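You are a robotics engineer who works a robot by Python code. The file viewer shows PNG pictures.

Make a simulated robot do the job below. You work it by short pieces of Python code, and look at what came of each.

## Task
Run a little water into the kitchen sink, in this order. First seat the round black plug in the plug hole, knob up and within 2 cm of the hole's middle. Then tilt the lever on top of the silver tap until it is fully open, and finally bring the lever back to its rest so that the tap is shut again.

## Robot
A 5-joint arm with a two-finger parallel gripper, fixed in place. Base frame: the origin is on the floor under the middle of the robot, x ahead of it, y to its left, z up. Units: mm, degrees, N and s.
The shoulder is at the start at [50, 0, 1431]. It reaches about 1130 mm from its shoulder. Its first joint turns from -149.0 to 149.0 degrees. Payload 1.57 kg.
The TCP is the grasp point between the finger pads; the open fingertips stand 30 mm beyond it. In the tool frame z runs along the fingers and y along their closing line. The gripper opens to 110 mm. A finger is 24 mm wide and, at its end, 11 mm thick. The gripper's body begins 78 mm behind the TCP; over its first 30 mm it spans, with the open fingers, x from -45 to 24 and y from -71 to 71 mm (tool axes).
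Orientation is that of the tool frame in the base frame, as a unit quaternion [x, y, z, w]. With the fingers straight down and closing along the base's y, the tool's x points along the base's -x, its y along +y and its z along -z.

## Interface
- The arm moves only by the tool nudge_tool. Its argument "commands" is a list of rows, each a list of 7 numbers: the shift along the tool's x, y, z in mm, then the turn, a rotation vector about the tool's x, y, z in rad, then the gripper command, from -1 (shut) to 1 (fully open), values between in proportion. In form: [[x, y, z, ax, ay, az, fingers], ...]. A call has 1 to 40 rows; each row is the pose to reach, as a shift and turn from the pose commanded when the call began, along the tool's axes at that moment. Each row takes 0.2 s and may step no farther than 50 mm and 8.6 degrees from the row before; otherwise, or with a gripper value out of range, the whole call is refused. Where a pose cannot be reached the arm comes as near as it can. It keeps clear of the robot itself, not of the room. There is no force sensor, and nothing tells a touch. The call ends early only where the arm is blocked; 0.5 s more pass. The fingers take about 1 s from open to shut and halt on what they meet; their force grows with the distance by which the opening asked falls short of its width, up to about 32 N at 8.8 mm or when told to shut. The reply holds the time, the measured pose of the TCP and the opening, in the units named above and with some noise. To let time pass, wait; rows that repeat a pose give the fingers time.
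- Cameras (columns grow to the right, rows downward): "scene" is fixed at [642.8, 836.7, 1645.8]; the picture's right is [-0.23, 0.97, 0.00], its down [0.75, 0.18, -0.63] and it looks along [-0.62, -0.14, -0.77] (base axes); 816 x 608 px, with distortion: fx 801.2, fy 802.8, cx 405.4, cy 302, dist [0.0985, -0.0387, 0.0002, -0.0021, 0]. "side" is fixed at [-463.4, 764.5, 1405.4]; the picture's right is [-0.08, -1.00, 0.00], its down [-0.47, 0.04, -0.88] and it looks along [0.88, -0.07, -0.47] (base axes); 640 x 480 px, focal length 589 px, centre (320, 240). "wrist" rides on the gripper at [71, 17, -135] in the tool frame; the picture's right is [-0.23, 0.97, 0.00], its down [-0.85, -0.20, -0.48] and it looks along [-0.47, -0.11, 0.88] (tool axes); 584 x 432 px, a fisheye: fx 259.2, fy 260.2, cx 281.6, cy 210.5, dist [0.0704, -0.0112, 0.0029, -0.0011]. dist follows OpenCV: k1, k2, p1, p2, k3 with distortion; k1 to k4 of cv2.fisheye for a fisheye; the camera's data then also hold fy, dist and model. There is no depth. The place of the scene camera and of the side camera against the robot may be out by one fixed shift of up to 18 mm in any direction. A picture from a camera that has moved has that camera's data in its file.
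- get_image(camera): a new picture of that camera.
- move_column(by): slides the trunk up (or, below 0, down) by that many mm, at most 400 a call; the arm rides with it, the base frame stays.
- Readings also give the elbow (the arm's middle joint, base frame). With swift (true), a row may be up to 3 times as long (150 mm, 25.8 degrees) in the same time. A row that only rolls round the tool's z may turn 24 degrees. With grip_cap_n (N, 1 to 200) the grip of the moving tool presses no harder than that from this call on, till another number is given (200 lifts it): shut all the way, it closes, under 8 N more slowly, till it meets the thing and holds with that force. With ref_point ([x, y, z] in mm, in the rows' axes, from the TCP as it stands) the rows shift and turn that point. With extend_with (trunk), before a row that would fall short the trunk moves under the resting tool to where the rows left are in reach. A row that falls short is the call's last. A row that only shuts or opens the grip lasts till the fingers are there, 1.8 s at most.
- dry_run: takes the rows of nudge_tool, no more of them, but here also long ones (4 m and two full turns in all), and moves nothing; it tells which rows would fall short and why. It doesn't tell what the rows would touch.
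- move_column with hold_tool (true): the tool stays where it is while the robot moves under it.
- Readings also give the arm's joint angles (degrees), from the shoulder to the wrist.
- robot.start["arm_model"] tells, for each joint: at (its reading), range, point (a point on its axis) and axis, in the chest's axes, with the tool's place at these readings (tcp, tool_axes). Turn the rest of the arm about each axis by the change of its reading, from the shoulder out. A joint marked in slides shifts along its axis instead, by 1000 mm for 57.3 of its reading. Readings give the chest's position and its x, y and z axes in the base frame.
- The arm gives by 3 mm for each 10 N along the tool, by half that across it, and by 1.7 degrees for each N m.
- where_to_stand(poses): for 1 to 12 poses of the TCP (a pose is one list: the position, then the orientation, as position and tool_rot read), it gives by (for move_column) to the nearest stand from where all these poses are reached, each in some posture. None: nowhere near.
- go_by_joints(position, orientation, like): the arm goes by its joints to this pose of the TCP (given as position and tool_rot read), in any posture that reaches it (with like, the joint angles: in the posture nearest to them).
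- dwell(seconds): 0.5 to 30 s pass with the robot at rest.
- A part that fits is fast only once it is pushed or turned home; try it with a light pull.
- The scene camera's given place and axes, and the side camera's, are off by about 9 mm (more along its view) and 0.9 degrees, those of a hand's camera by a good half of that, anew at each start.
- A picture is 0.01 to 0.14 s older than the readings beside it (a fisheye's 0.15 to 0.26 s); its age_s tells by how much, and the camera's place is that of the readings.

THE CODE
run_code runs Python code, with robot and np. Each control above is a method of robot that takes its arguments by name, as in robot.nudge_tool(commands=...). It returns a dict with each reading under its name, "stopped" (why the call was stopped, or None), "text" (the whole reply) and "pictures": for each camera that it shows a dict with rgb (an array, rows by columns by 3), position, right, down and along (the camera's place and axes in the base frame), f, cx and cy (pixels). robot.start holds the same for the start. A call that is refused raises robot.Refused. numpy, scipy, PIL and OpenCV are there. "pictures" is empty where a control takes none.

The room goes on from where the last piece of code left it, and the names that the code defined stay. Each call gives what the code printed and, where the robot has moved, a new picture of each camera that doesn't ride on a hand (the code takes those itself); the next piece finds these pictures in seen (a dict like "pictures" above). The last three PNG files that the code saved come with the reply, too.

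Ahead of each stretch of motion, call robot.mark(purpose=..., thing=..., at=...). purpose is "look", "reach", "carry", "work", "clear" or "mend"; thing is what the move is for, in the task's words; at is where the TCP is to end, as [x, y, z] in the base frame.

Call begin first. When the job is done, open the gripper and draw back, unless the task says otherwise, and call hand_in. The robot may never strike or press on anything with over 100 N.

Request:
begin()

```text
The code runs in /workdir/runs/start0.
clock: 0.0
position: [68.4, 585.5, 1192.2]
tool_rot: [-0.001, 1.0, 0.0, 0.0]
finger_gap: 110.1
joint angles: [-88.2, 0.0, 0.0, 3.8, 0.0, -90.0, 88.3]
elbow: [65.1, 485.2, 1430.4]
trunk travel left (down, up): [-926.0, 44.0]
chest position: [-0.4, 1.6, 1430.9]
chest axes: [[1.0, -0.0002, 0.0002], [0.0002, 1.0, -0.0001], [-0.0002, 0.0001, 1.0]]
at 0 s; pictures: scene, side
```

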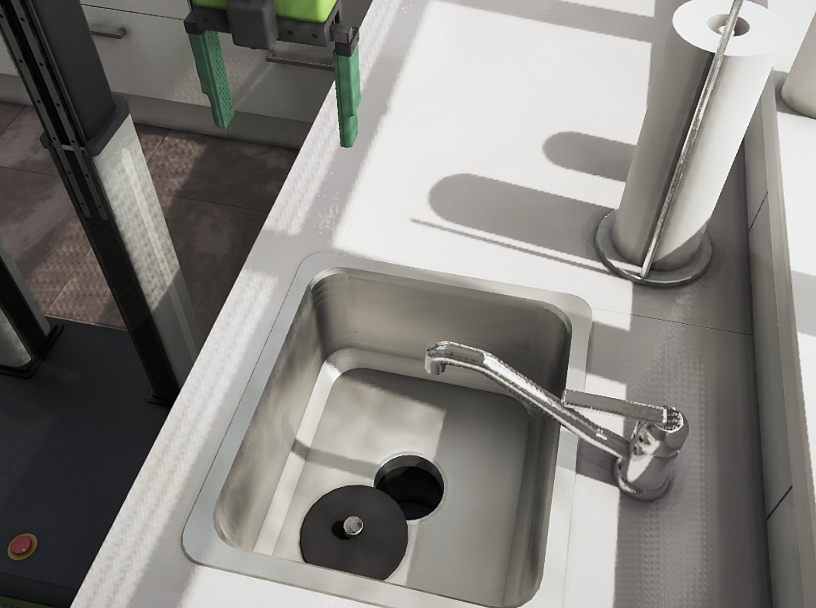

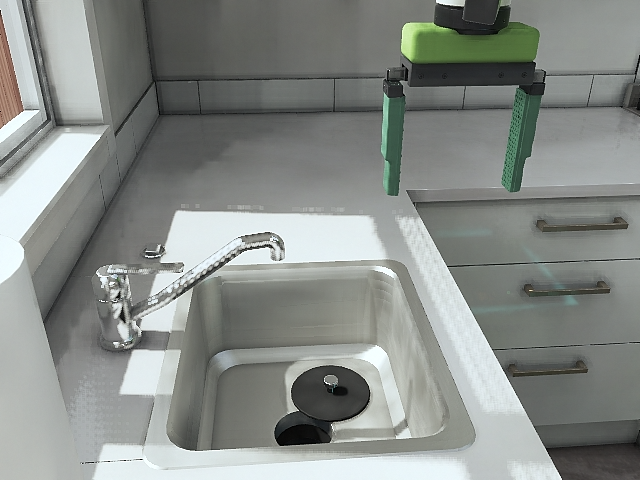

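```python
import json, cv2
from PIL import Image
def show(d,ind=0):
    for k,v in d.items():
        if isinstance(v,dict):
            print(' '*ind+k+':'); show(v,ind+2)
        elif isinstance(v,np.ndarray) and v.size>30: print(' '*ind+k,v.shape)
        else: print(' '*ind+k,v)
show(robot.start)
w=robot.get_image(camera='wrist')
show(w)
Image.fromarray(w['pictures']['wrist']['rgb']).resize((1168,864),Image.LANCZOS).save('w0.png')
```

```text
stopped None
text clock: 0.0
position: [68.4, 585.5, 1192.2]
tool_rot: [-0.001, 1.0, 0.0, 0.0]
finger_gap: 110.1
joint angles: [-88.2, 0.0, 0.0, 3.8, 0.0, -90.0, 88.3]
elbow: [65.1, 485.2, 1430.4]
trunk travel left (down, up): [-926.0, 44.0]
chest position: [-0.4, 1.6, 1430.9]
chest axes: [[1.0, -0.0002, 0.0002], [0.0002, 1.0, -0.0001], [-0.0002, 0.0001, 1.0]]
clock 0.0
position [68.4, 585.5, 1192.2]
tool_rot [-0.001, 1.0, 0.0, 0.0]
finger_gap 110.1
joint angles [-88.2, 0.0, 0.0, 3.8, 0.0, -90.0, 88.3]
elbow [65.1, 485.2, 1430.4]
trunk travel left (down, up) [-926.0, 44.0]
chest position [-0.4, 1.6, 1430.9]
chest axes [[1.0, -0.0002, 0.0002], [0.0002, 1.0, -0.0001], [-0.0002, 0.0001, 1.0]]
pictures:
  scene:
    position [ 642.8  836.7 1645.8]
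    right [-0.2283  0.9736  0.    ]
    down [ 0.7531  0.1766 -0.6337]
    along [-0.617  -0.1447 -0.7736]
    f 801.2
    cx 405.4
    cy 302.0
    fy 802.8
    dist [ 0.0985 -0.0387  0.0002 -0.0021  0.    ]
    model radial
    age_s 0.101
    rgb (608, 816, 3)
  wrist:
    position [  -3.1  601.5 1328.1]
    right [ 2.283e-01  9.736e-01 -7.000e-04]
    down [ 0.8552 -0.2002  0.4781]
    along [ 0.4653 -0.1098 -0.8783]
    f 259.2
    cx 281.6
    cy 210.5
    fy 260.2
    dist [ 0.0704 -0.0112  0.0029 -0.0011]
    model fisheye
    age_s 0.178
    rgb (432, 584, 3)
  side:
    position [-463.4  764.5 1405.4]
    right [-0.0837 -0.9965  0.    ]
    down [-0.4725  0.0397 -0.8805]
    along [ 0.8774 -0.0737 -0.4741]
    f 589.2
    cx 320.0
    cy 240.0
    age_s 0.099
    rgb (480, 640, 3)
arm_model:
  at [-88.25, 0.0, 0.0, 3.78, 0.0, -90.0, 88.26]
  range [[-147.0, 147.0], [0.0, 0.0], [0.0, 0.0], [0.0, 22.0], [-164.0, 164.0], [-115.0, 115.0], [-172.0, 172.0]]
  point [[50.3, -0.1, -109.9], [50.3, -0.1, 0.1], [62.5, 399.7, 0.2], [65.2, 485.7, 0.2], [65.2, 485.7, 0.2], [68.2, 585.7, 0.2], [68.2, 585.7, -64.8]]
  axis [[-0.0002, 0.0001, -1.0], [0.0, 0.0, 0.0], [0.0, 0.0, 0.0], [0.0305, 0.9995, 0.0001], [0.0305, 0.9995, 0.0001], [0.9995, -0.0305, -0.0001], [-0.0001, 0.0, -1.0]]
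  slides [False, False, False, True, False, False, False]
  tcp [68.2, 585.7, -237.8]
  tool_axes [[-1.0, 0.0002, 0.0001], [0.0002, 1.0, 0.0], [-0.0001, 0.0, -1.0]]
stopped None
text taken
taken 
pictures:
  wrist:
    position [  -3.1  601.5 1328.1]
    right [ 2.283e-01  9.736e-01 -7.000e-04]
    down [ 0.8552 -0.2002  0.4781]
    along [ 0.4653 -0.1098 -0.8783]
    f 259.2
    cx 281.6
    cy 210.5
    fy 260.2
    dist [ 0.0704 -0.0112  0.0029 -0.0011]
    model fisheye
    age_s 0.178
    rgb (432, 584, 3)
at 0 s; pictures: w0.png
```

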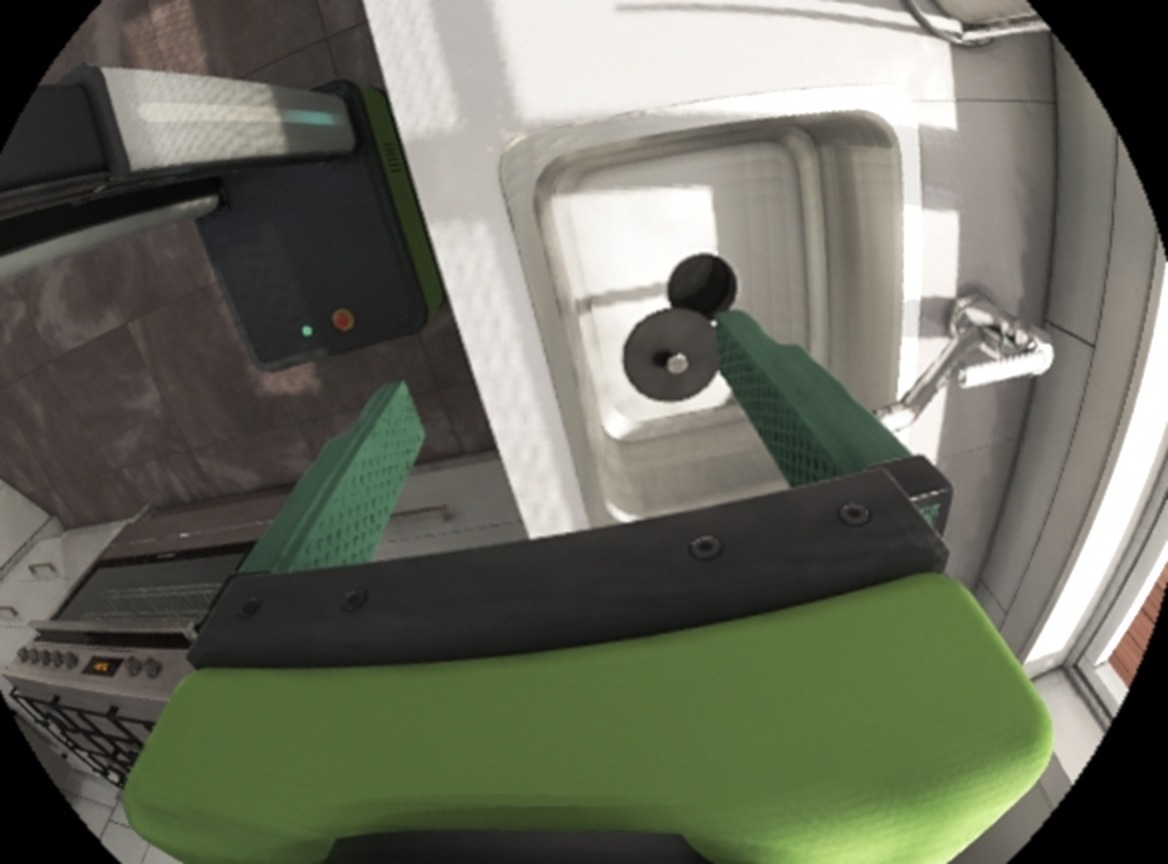

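```python
from scipy.spatial.transform import Rotation as Rot
from scipy.optimize import least_squares
def cam_R(c): 
    M=np.array([c['right'],c['down'],c['along']],float)
    U,_,Vt=np.linalg.svd(M); return U@Vt
def KD(c):
    K=np.array([[c['f'],0,c['cx']],[0,c.get('fy',c['f']),c['cy']],[0,0,1.]])
    return K,np.array(c.get('dist',[0,0,0,0,0]),float)
def proj(c,P):
    P=np.atleast_2d(np.array(P,float)); Q=(P-np.array(c['position']))@cam_R(c).T
    K,D=KD(c)
    if c.get('model')=='fisheye':
        r=np.hypot(Q[:,0],Q[:,1]); th=np.arctan2(r,Q[:,2]); td=th*(1+D[0]*th**2+D[1]*th**4+D[2]*th**6+D[3]*th**8)
        s=td/np.maximum(r,1e-9)
        return np.c_[K[0,0]*Q[:,0]*s+K[0,2],K[1,1]*Q[:,1]*s+K[1,2]]
    return cv2.projectPoints(Q.reshape(-1,1,3),np.zeros(3),np.zeros(3),K,D)[0].reshape(-1,2)
def ray(c,uv):
    K,D=KD(c); p=np.array(uv,float).reshape(1,1,2)
    if c.get('model')=='fisheye':
        x=(uv[0]-K[0,2])/K[0,0]; y=(uv[1]-K[1,2])/K[1,1]; td=np.hypot(x,y); th=td
        for i in range(30): th=td/(1+D[0]*th**2+D[1]*th**4+D[2]*th**6+D[3]*th**8)
        d=np.array([np.sin(th)*x/max(td,1e-9),np.sin(th)*y/max(td,1e-9),np.cos(th)])
    else:
        q=cv2.undistortPoints(p,K,D).ravel(); d=np.array([q[0],q[1],1.])
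    d=cam_R(c).T@d
    return np.array(c['position'],float),d/np.linalg.norm(d)
def tri(obs):
    A=np.zeros((3,3)); b=np.zeros(3); rs=[ray(c,uv) for c,uv in obs]
    for o,d in rs:
        M=np.eye(3)-np.outer(d,d); A+=M; b+=M@o
    P=np.linalg.solve(A,b)
    return P.round(1),[round(float(np.linalg.norm(np.cross(P-o,d))),1) for o,d in rs]
def onz(c,uv,z):
    o,d=ray(c,uv); return o+d*(z-o[2])/d[2]
def crop(c,box,s,name,pts=None,gamma=1.0,step=10):
    x0,y0,x1,y1=box
    im=c['rgb'][y0:y1,x0:x1]
    if gamma!=1: im=(255*(im/255.)**gamma).astype(np.uint8)
    im=cv2.resize(im,None,fx=s,fy=s,interpolation=cv2.INTER_CUBIC).copy()
    f=lambda u,v:(int(round((u-x0+.5)*s-.5)),int(round((v-y0+.5)*s-.5)))
    for u in range((x0//step+1)*step,x1,step):
        a=f(u,y0); cv2.line(im,(a[0],0),(a[0],8),(255,0,0),1)
        if u%(2*step)==0: cv2.putText(im,str(u),(a[0]-12,20),0,.4,(255,0,0),1)
    for v in range((y0//step+1)*step,y1,step):
        a=f(x0,v); cv2.line(im,(0,a[1]),(8,a[1]),(255,0,0),1)
        if v%(2*step)==0: cv2.putText(im,str(v),(10,a[1]+4),0,.4,(255,0,0),1)
    if pts is not None:
        for u,v in np.atleast_2d(pts): cv2.circle(im,f(u,v),2,(255,0,255),-1)
    Image.fromarray(im).save(name)
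S0=robot.start['pictures']['scene']; D0=robot.start['pictures']['side']; W0=robot.start['pictures']['wrist']
crop(S0,(280,430,470,600),6,'a.png',gamma=.7)
crop(D0,(250,345,400,465),7,'b.png',gamma=.7)
crop(W0,(290,110,400,220),9,'c.png',gamma=.7)
```

```text
at 0 s; pictures: a.png, b.png, c.png
```

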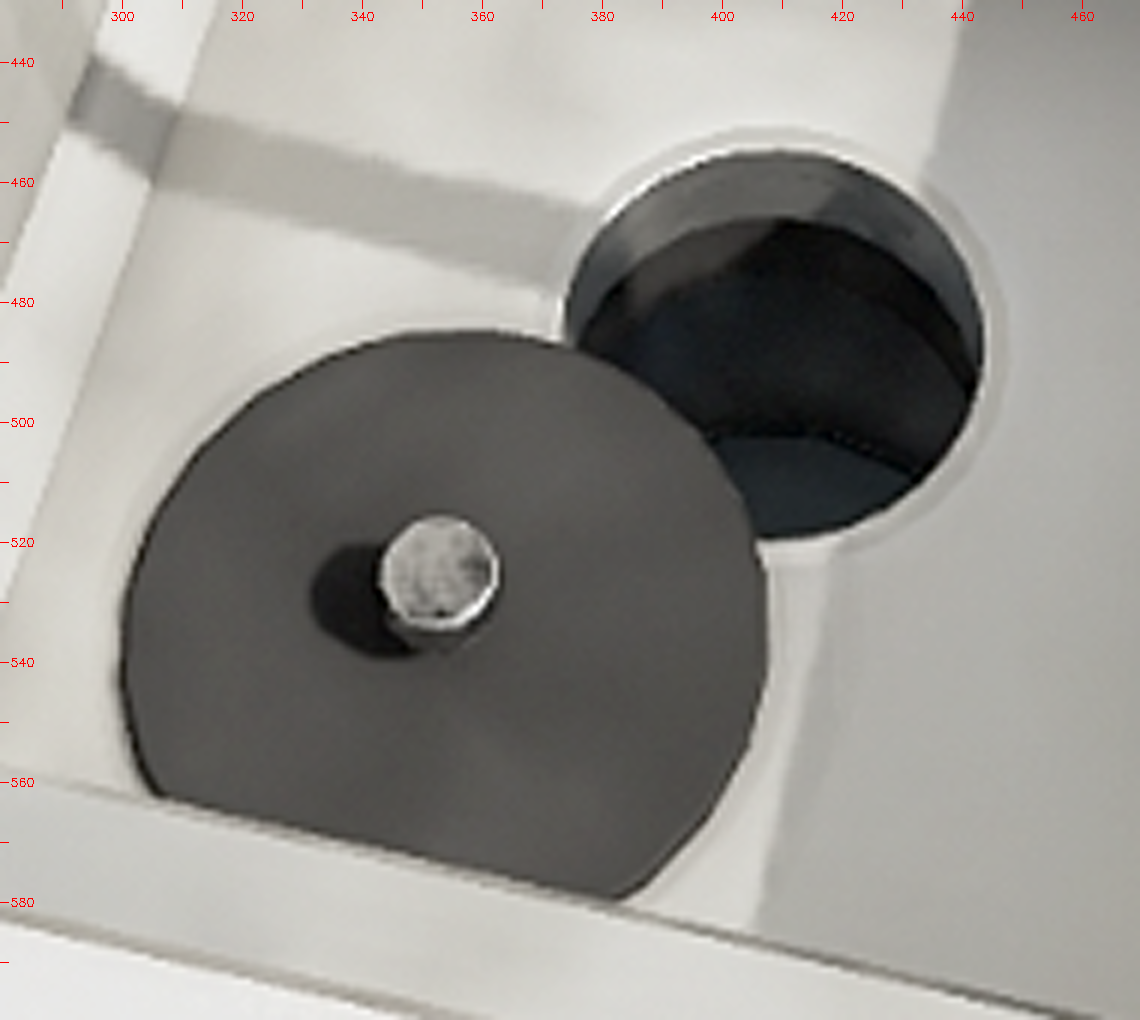

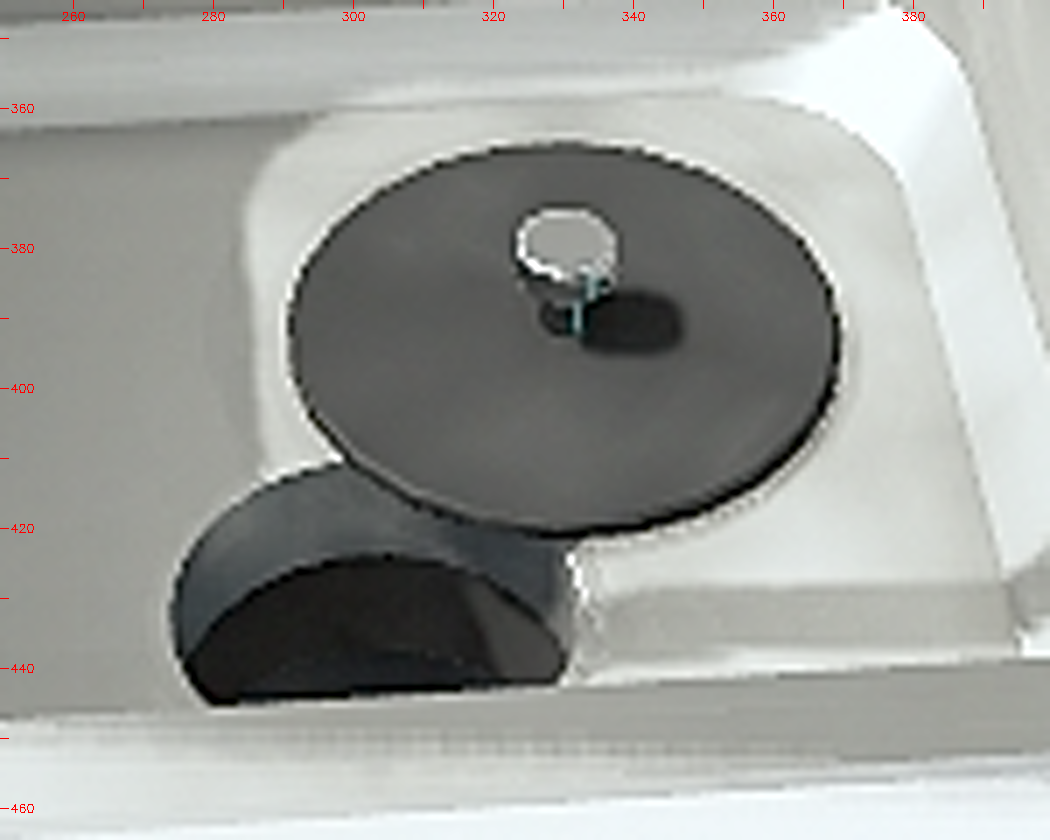

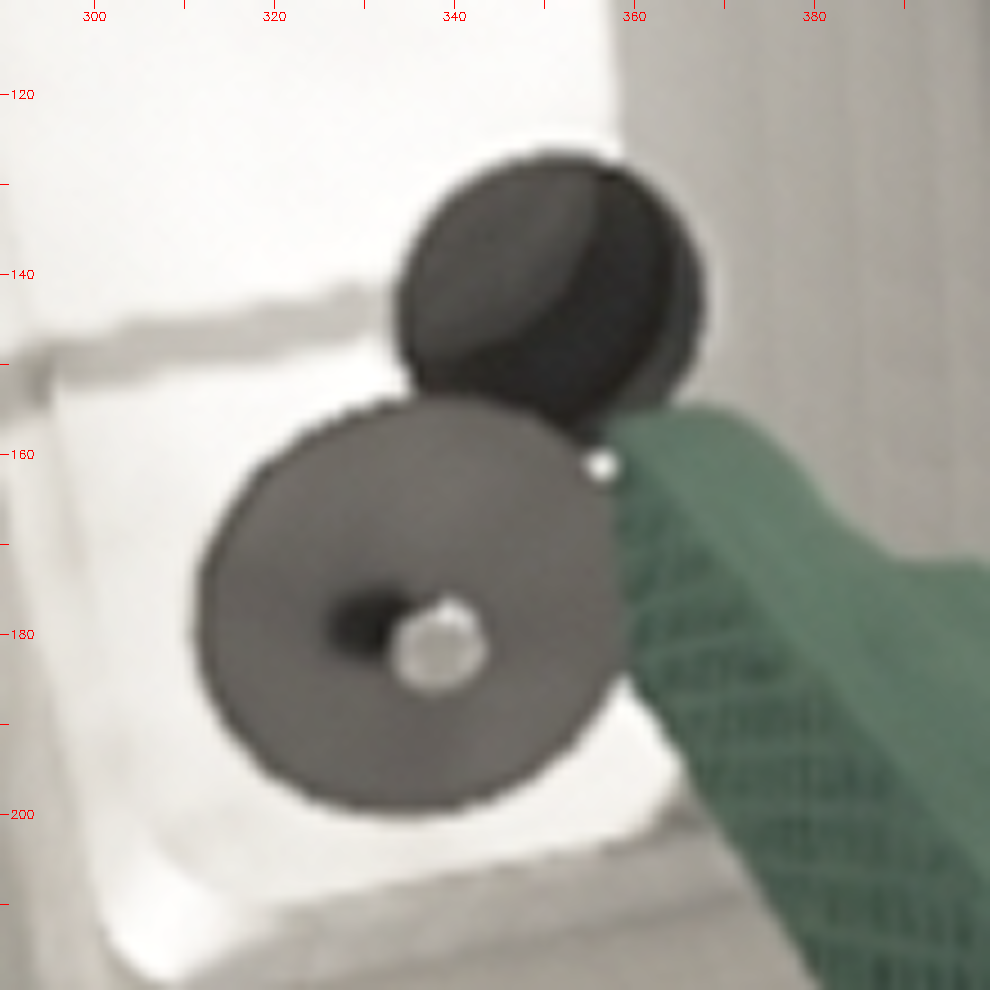

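```python
print('knob',tri([(S0,(352.7,524.8)),(D0,(330.3,379.0)),(W0,(337.8,182.0))]))
print('knob sd',tri([(S0,(352.7,524.8)),(D0,(330.3,379.0))]))
print('knob sw',tri([(S0,(352.7,524.8)),(W0,(337.8,182.0))]))
print('knob dw',tri([(D0,(330.3,379.0)),(W0,(337.8,182.0))]))
print('hole',tri([(S0,(408.5,487)),(D0,(302.5,431.5)),(W0,(350.6,143.5))]))
print('disc',tri([(S0,(353.5,535)),(D0,(330.2,392.5)),(W0,(336,177))]))
crop(S0,(410,320,710,520),4,'a.png',gamma=.9)
crop(D0,(80,215,300,365),5,'b.png',gamma=.9)
crop(W0,(425,130,545,230),9,'c.png',gamma=1.2)
```

```text
knob (array([266.2, 684.2, 747.2]), [2.5, 5.9, 7.2])
knob sd (array([270.2, 686.1, 751.1]), [0.1, 0.1])
knob sw (array([264. , 682.9, 735.6]), [0.7, 0.7])
knob dw (array([254.6, 683.2, 762.2]), [4.9, 4.9])
hole (array([188. , 734.3, 714.6]), [3.3, 6.5, 8.3])
disc (array([265.6, 684.4, 718.3]), [2.8, 6.2, 7.7])
at 0 s; pictures: a.png, b.png, c.png
```

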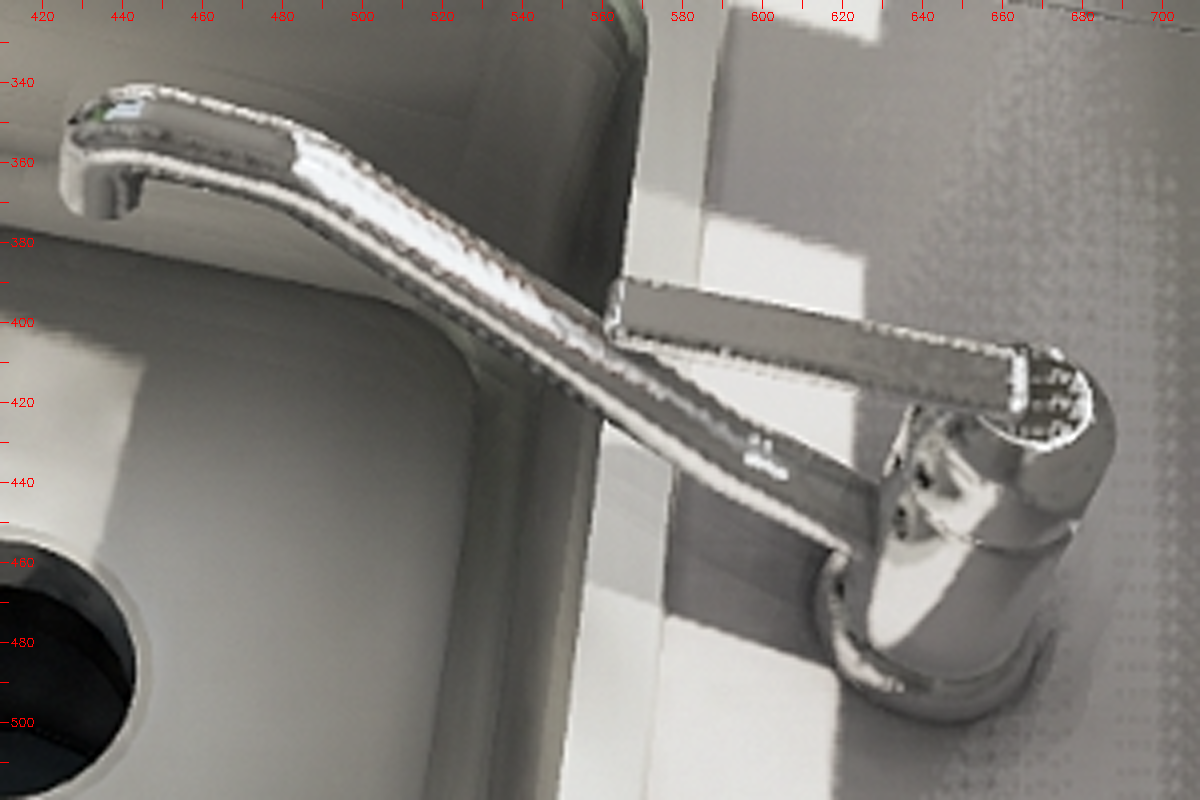

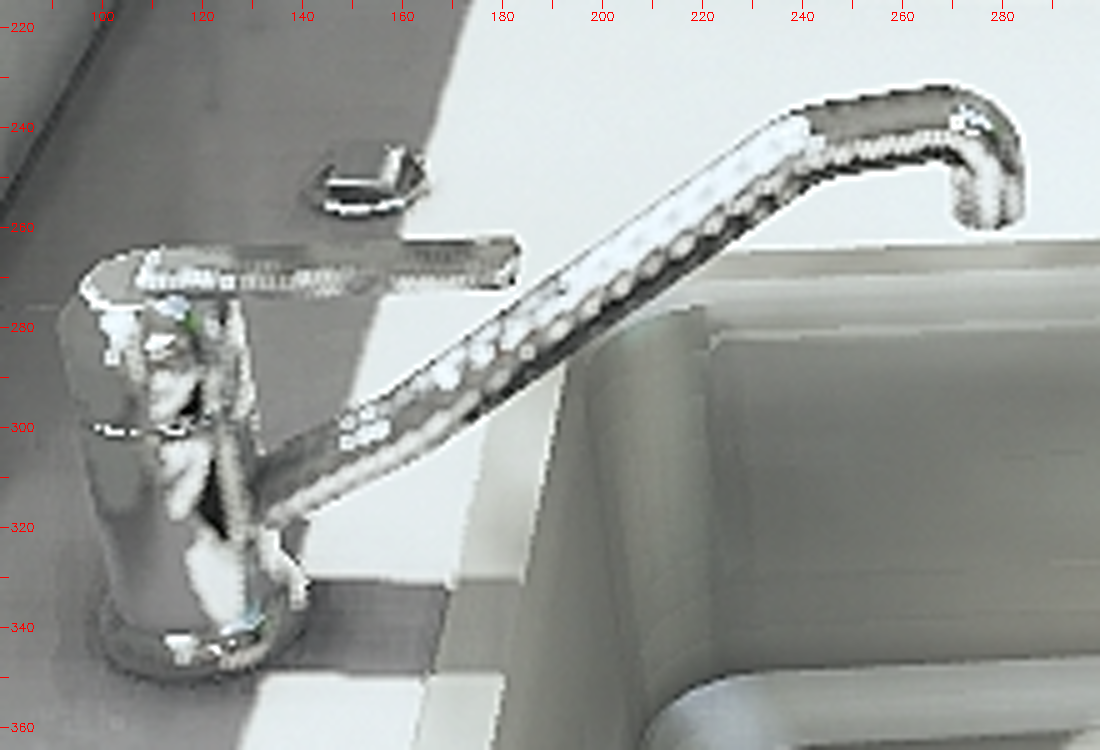

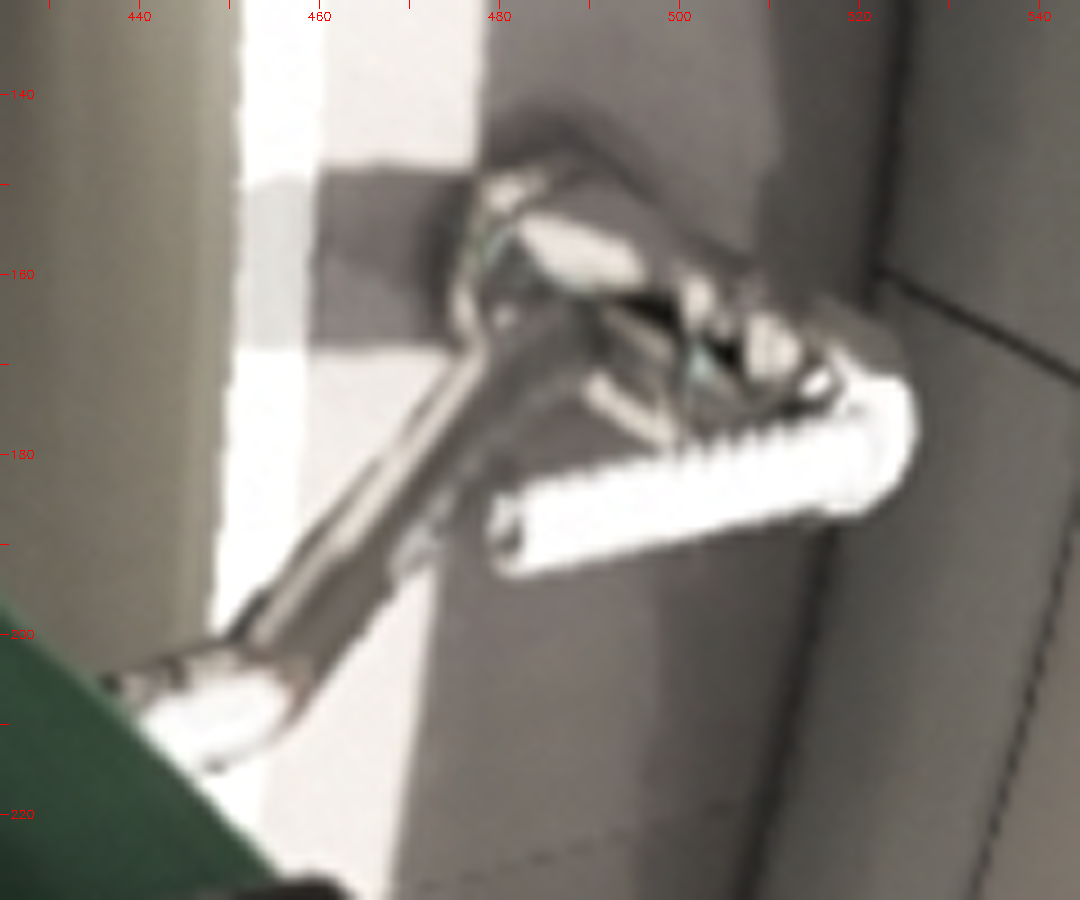

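```python
print('lever tip',tri([(S0,(564.5,396)),(D0,(182,265.5)),(W0,(482,188.7))]))
print('lever tip sd',tri([(S0,(564.5,396)),(D0,(182,265.5))]))
print('lever root',tri([(S0,(664,414)),(D0,(110,267.5))]))
print('spout end',tri([(S0,(434.5,368)),(D0,(277,257))]))
print('spout top',tri([(S0,(447,346)),(D0,(268,235.5))]))
print('spout knee',tri([(S0,(484,358)),(D0,(241,241))]))
print('base',tri([(S0,(643,474)),(D0,(120,338)),(W0,(486,157))]))
tcp=np.array(robot.start['position'])
pts=[tcp+[sx*12,sy*y,-30] for sx in(-1,1) for sy in (-1,1) for y in (55,66)]
crop(S0,(170,0,390,165),5,'a.png',proj(S0,pts),gamma=.7)
crop(D0,(365,0,565,210),5,'b.png',proj(D0,pts),gamma=.7)
crop(W0,(100,130,480,310),3,'c.png',proj(W0,pts),gamma=.7)
```

```text
lever tip (array([ 207.9,  887.8, 1007. ]), [1.7, 5.3, 5.6])
lever tip sd (array([ 212.2,  888.5, 1010.6]), [0.4, 0.4])
lever root (array([ 211.2,  978.9, 1012.4]), [1.6, 1.6])
spout end (array([ 213.5,  764.5, 1016.7]), [0.1, 0.1])
spout top (array([ 210.4,  774.8, 1050.9]), [0.3, 0.3])
spout knee (array([ 211. ,  809.8, 1044.1]), [0.3, 0.3])
base (array([206.7, 984.6, 896.3]), [2.7, 5.1, 5.9])
at 0 s; pictures: a.png, b.png, c.png
```

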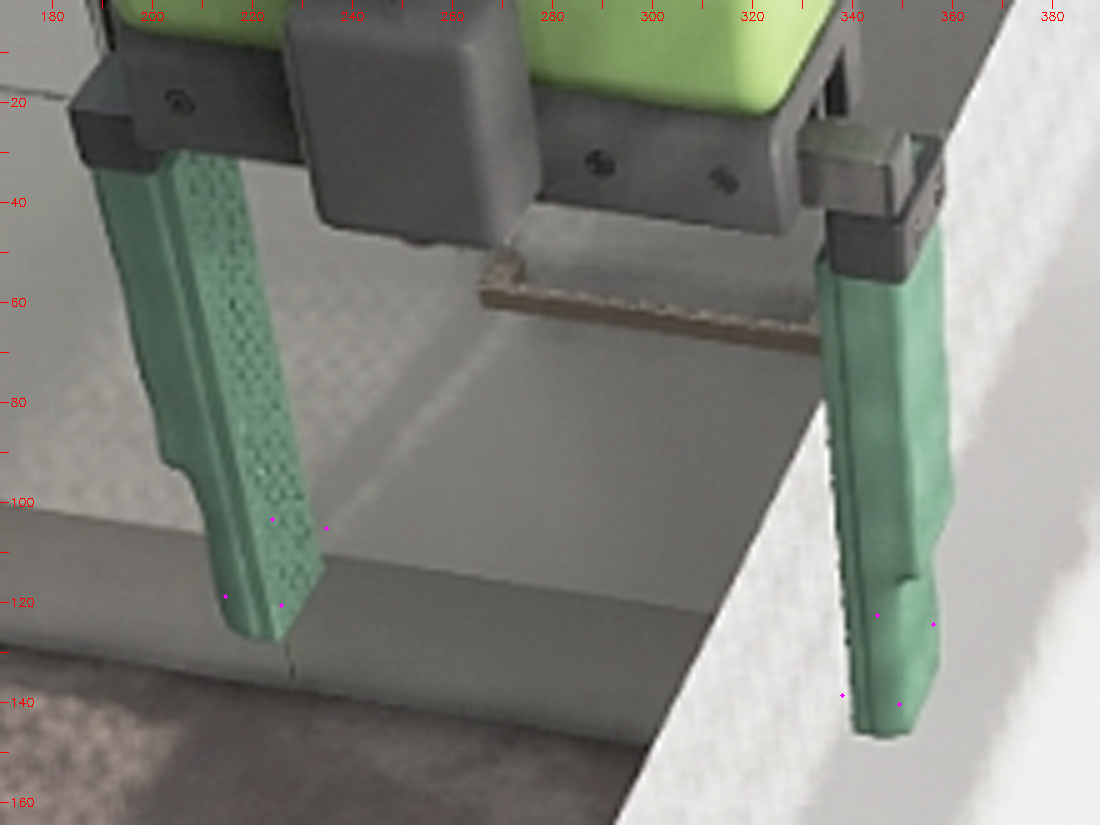

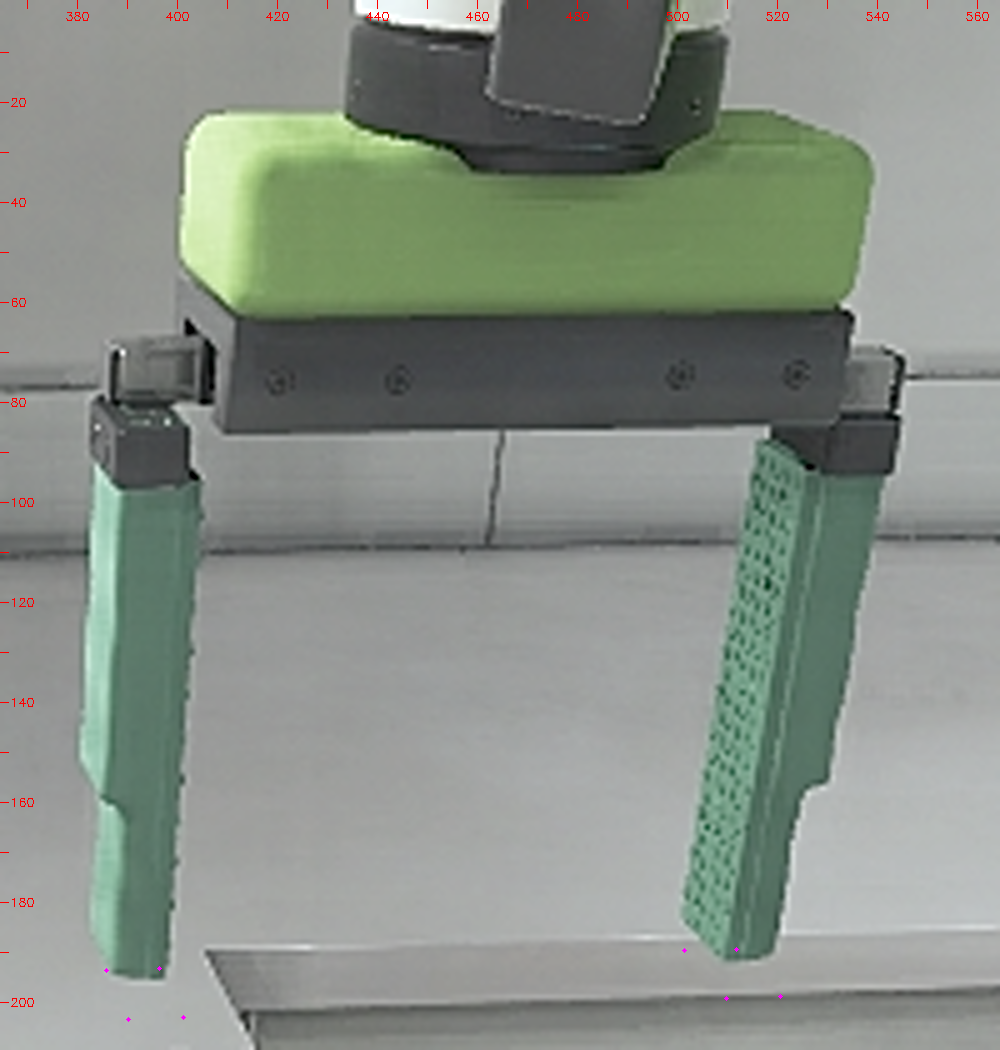

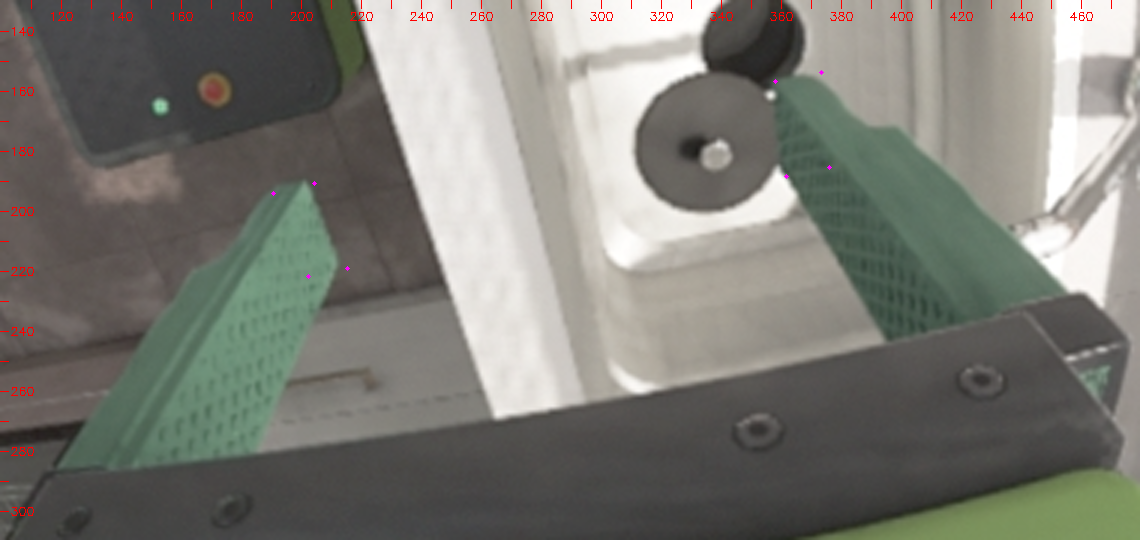

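```python
crop(S0,(160,230,620,608),2,'a.png',gamma=1.3,step=20)
crop(D0,(120,240,500,480),3,'b.png',gamma=1.3,step=20)
crop(W0,(230,0,584,280),3,'c.png',gamma=1.5,step=20)
r=robot.dry_run(commands=[[0,0,40,0,0,0,1],[0,0,100,0,0,0,1],[0,0,200,0,0,0,1],[-190,100,440,0,0,0,1]])
print(r['text'])
r=robot.where_to_stand(poses=[[266,684,750,0,1,0,0],[188,734,750,0,1,0,0]])
print(r['text'])
```

```text
would fall short: row 1, 2, 3, 4 (row 1: the arm can't take that pose from this posture; short by 39.0 mm and 0.0 degrees; no clear posture reaches the last pose from here; with extend_with the robot looks for a place from which the rows are in reach)
by: None
at 0 s; pictures: scene, side, a.png, b.png, c.png
```

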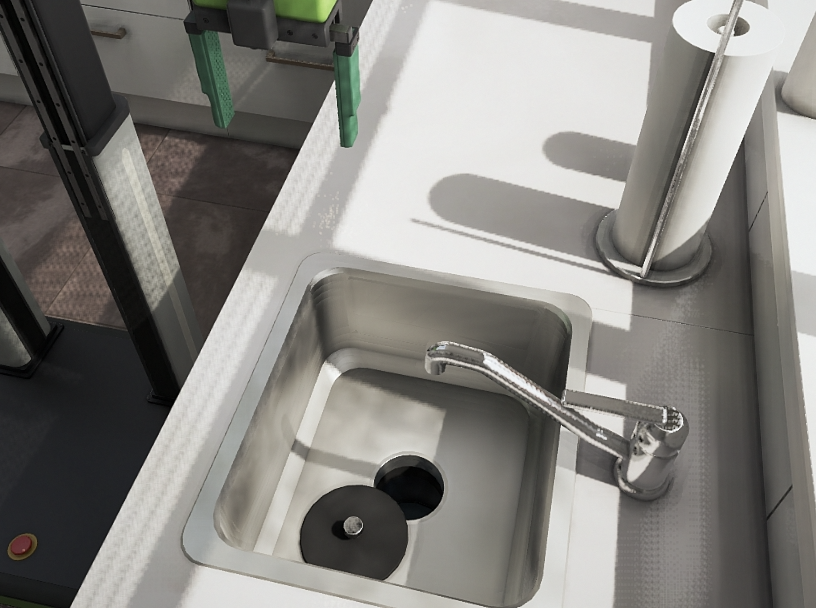

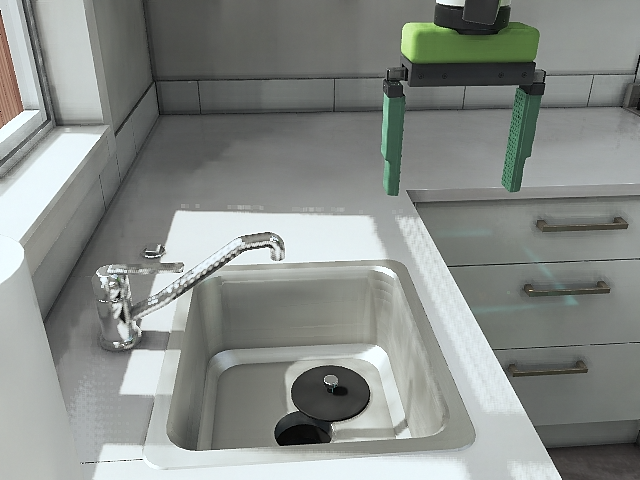

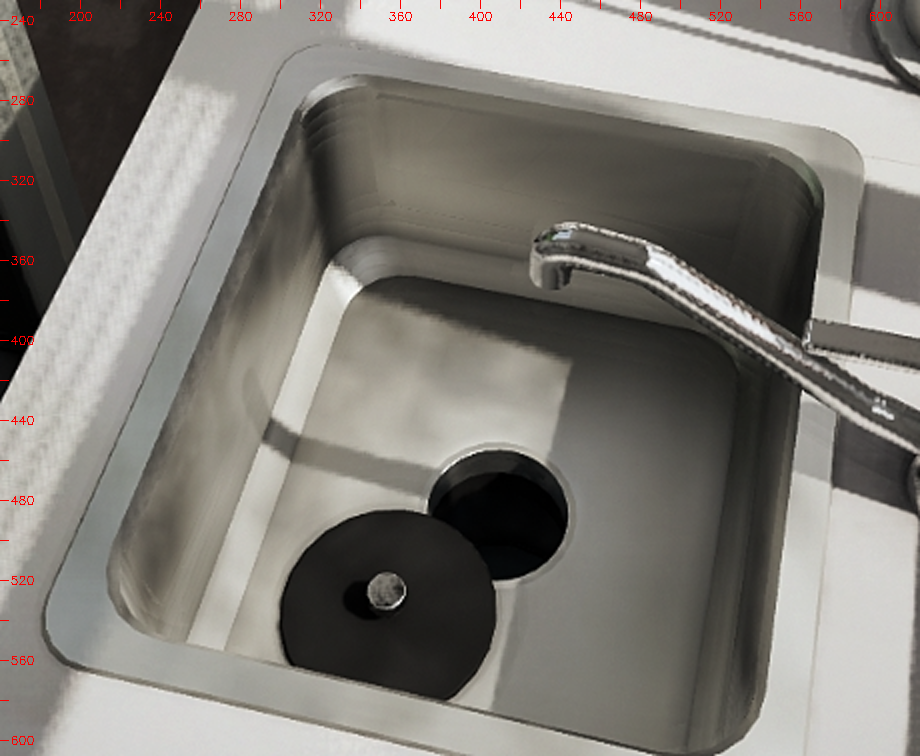

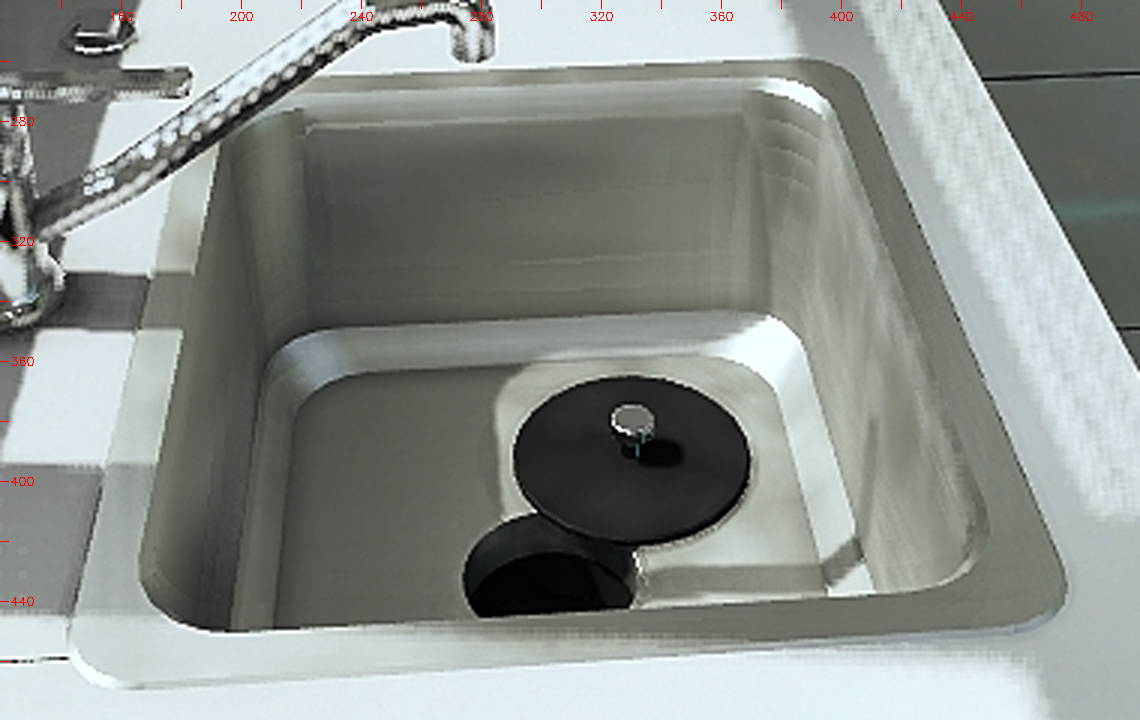

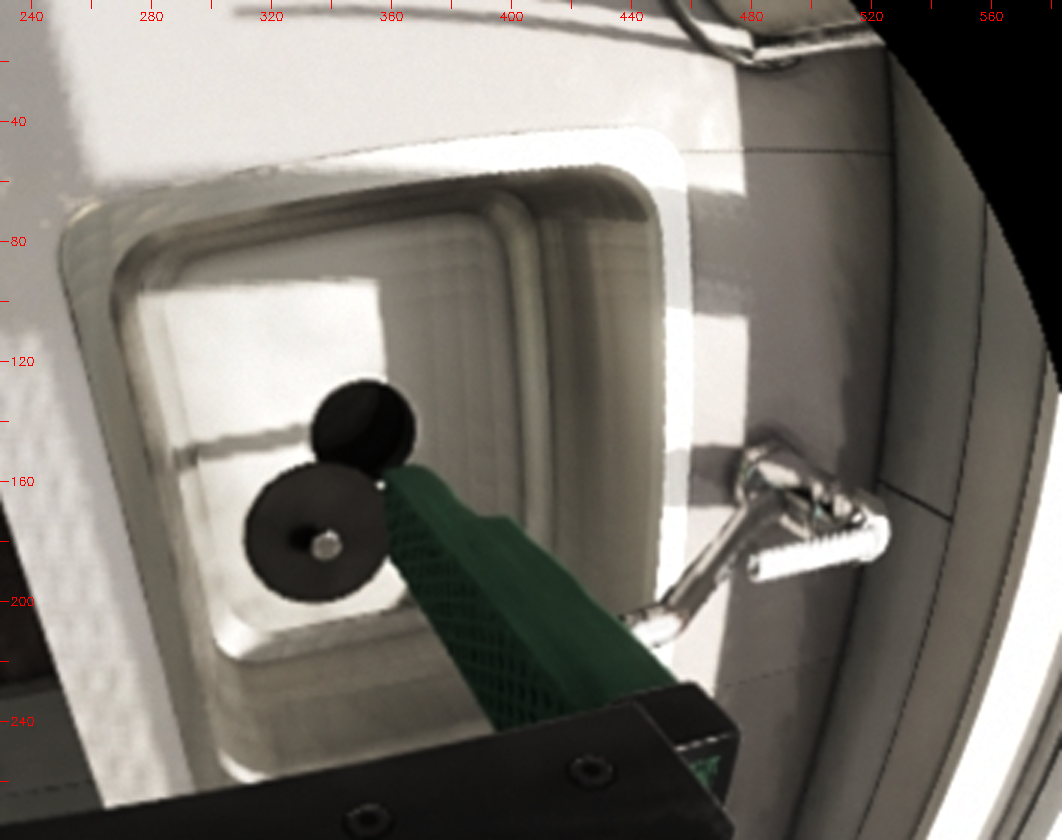

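```python
AM=robot.start['arm_model']
def fk(q,zc):
    R=np.array(AM['tool_axes'],float).T; p=np.array(AM['tcp'],float)
    for i in range(6,-1,-1):
        a=np.array(AM['axis'][i],float)
        if np.linalg.norm(a)<.5: continue
        a/=np.linalg.norm(a); d=np.radians(q[i]-AM['at'][i])
        if AM['slides'][i]: p=p+a*d*1000
        else:
            Q=Rot.from_rotvec(a*d).as_matrix(); o=np.array(AM['point'][i]); p=o+Q@(p-o); R=Q@R
    return p+[0,0,zc],R
print(fk(robot.start['joint angles'],1430.5))
zr=896
for nm,c,l in [('scene',S0,[(340,267),(440,284),(540,301),(570,335),(555,480),(541,575),(500,606),(380,579),(255,552),(214,515),(260,402),(310,293),(260,230),(160,437)]),
               ('side',D0,[(240,270),(370,265),(398,285),(450,410),(420,437),(200,450),(166,425),(192,295),(440,262),(498,370)])]:
    for uv in l: print(nm,uv,onz(c,uv,zr).round())
for p in ([266,684,750,0,1,0,0],[188,734,750,0,1,0,0],[188,734,900,0,1,0,0],[188,734,1000,0,1,0,0],[188,734,1100,0,1,0,0]):
    print(p,robot.where_to_stand(poses=[p])['text'])
for row in ([0,0,3,0,0,0,1],[0,0,10,0,0,0,1],[-190,100,0,0,0,0,1],[0,0,-20,0,0,0,1]):
    print(row,robot.dry_run(commands=[row])['text'])
```

```text
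(array([  68.72214021,  586.03301587, 1192.69993102]), array([[-9.99998452e-01,  1.77079541e-03, -1.00087305e-04],
       [ 1.77079543e-03,  9.99998452e-01, -8.72283722e-08],
       [ 1.00086995e-04, -2.44462376e-07, -1.00000000e+00]]))
scene (340, 267) [  8. 604. 896.]
scene (440, 284) [  7. 731. 896.]
scene (540, 301) [  6. 855. 896.]
scene (570, 335) [ 49. 895. 896.]
scene (555, 480) [237. 898. 896.]
scene (541, 575) [337. 896. 896.]
scene (500, 606) [374. 863. 896.]
scene (380, 579) [375. 750. 896.]
scene (255, 552) [377. 627. 896.]
scene (214, 515) [351. 575. 896.]
scene (260, 402) [218. 574. 896.]
scene (310, 293) [ 58. 580. 896.]
scene (260, 230) [-30. 485. 896.]
scene (160, 437) [282. 487. 896.]
side (240, 270) [385. 827. 896.]
side (370, 265) [383. 609. 896.]
side (398, 285) [318. 574. 896.]
side (450, 410) [ 42. 567. 896.]
side (420, 437) [  4. 612. 896.]
side (200, 450) [  6. 857. 896.]
side (166, 425) [ 46. 900. 896.]
side (192, 295) [316. 899. 896.]
side (440, 262) [383. 488. 896.]
side (498, 370) [107. 486. 896.]
[266, 684, 750, 0, 1, 0, 0] by: None
[188, 734, 750, 0, 1, 0, 0] by: None
[188, 734, 900, 0, 1, 0, 0] by: None
[188, 734, 1000, 0, 1, 0, 0] by: None
[188, 734, 1100, 0, 1, 0, 0] by: None
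[0, 0, 3, 0, 0, 0, 1] every row is in reach
[0, 0, 10, 0, 0, 0, 1] would fall short: row 1 (row 1: the arm can't take that pose from this posture; short by 10.0 mm and 0.0 degrees; no clear posture reaches the last pose from here; with extend_with the robot looks for a place from which the rows are in reach)
[-190, 100, 0, 0, 0, 0, 1] every row is in reach
[0, 0, -20, 0, 0, 0, 1] would fall short: row 1 (row 1: the arm can't take that pose from this posture; short by 20.0 mm and 0.0 degrees; no clear posture reaches the last pose from here; with extend_with the robot looks for a place from which the rows are in reach)
at 0 s; pictures: scene, side
```

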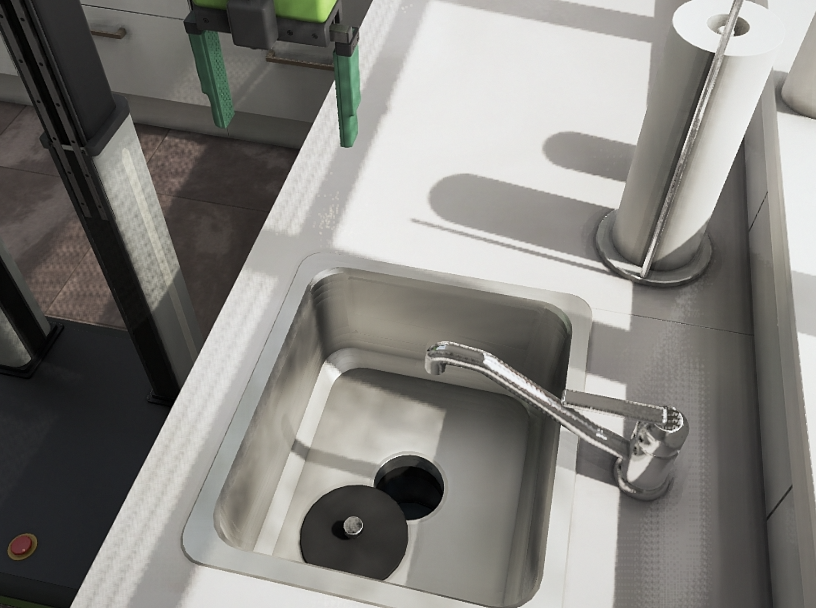

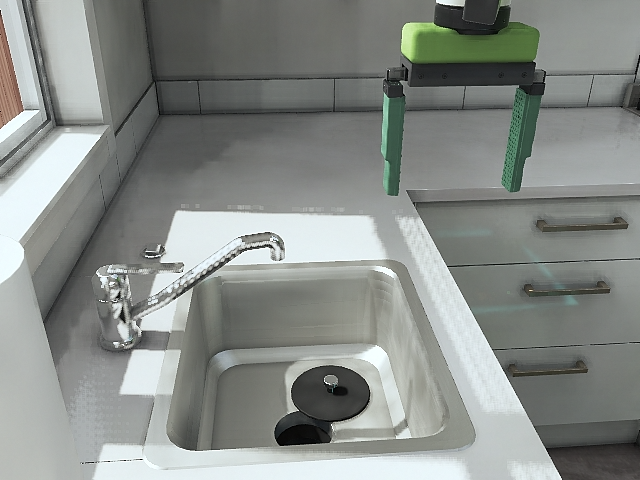

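```python
LOG=[dict(r=robot.start,W=W0,S=S0,D=D0)]
def snap(r):
    W=robot.get_image(camera='wrist')['pictures']['wrist']
    S=robot.get_image(camera='scene')['pictures']['scene']
    D=robot.get_image(camera='side')['pictures']['side']
    LOG.append(dict(r=r,W=W,S=S,D=D)); return W,S,D
robot.mark(purpose='reach',thing='round black plug',at=[68,585,1012])
r=robot.move_column(by=-180)
print(r['text'])
W1,S1,D1=snap(r)
Image.fromarray(W1['rgb']).resize((1168,864),Image.LANCZOS).save('w.png')
crop(D1,(340,0,640,380),3,'b.png',gamma=.8,step=20)
crop(S1,(100,0,420,320),3,'a.png',gamma=.8,step=20)
```

```text
clock: 2.5
position: [67.4, 584.6, 1014.4]
tool_rot: [-0.001, 1.0, 0.0, 0.0]
finger_gap: 110.1
joint angles: [-88.3, 0.0, 0.0, 3.8, 0.0, -90.0, 88.3]
elbow: [66.8, 484.9, 1253.5]
trunk travel left (down, up): [-746.0, 224.0]
chest position: [0.1, -0.3, 1251.1]
chest axes: [[1.0, -0.0002, 0.0002], [0.0002, 1.0, 0.0], [-0.0002, 0.0, 1.0]]
at 2 s; pictures: scene, side, w.png, b.png, a.png
```

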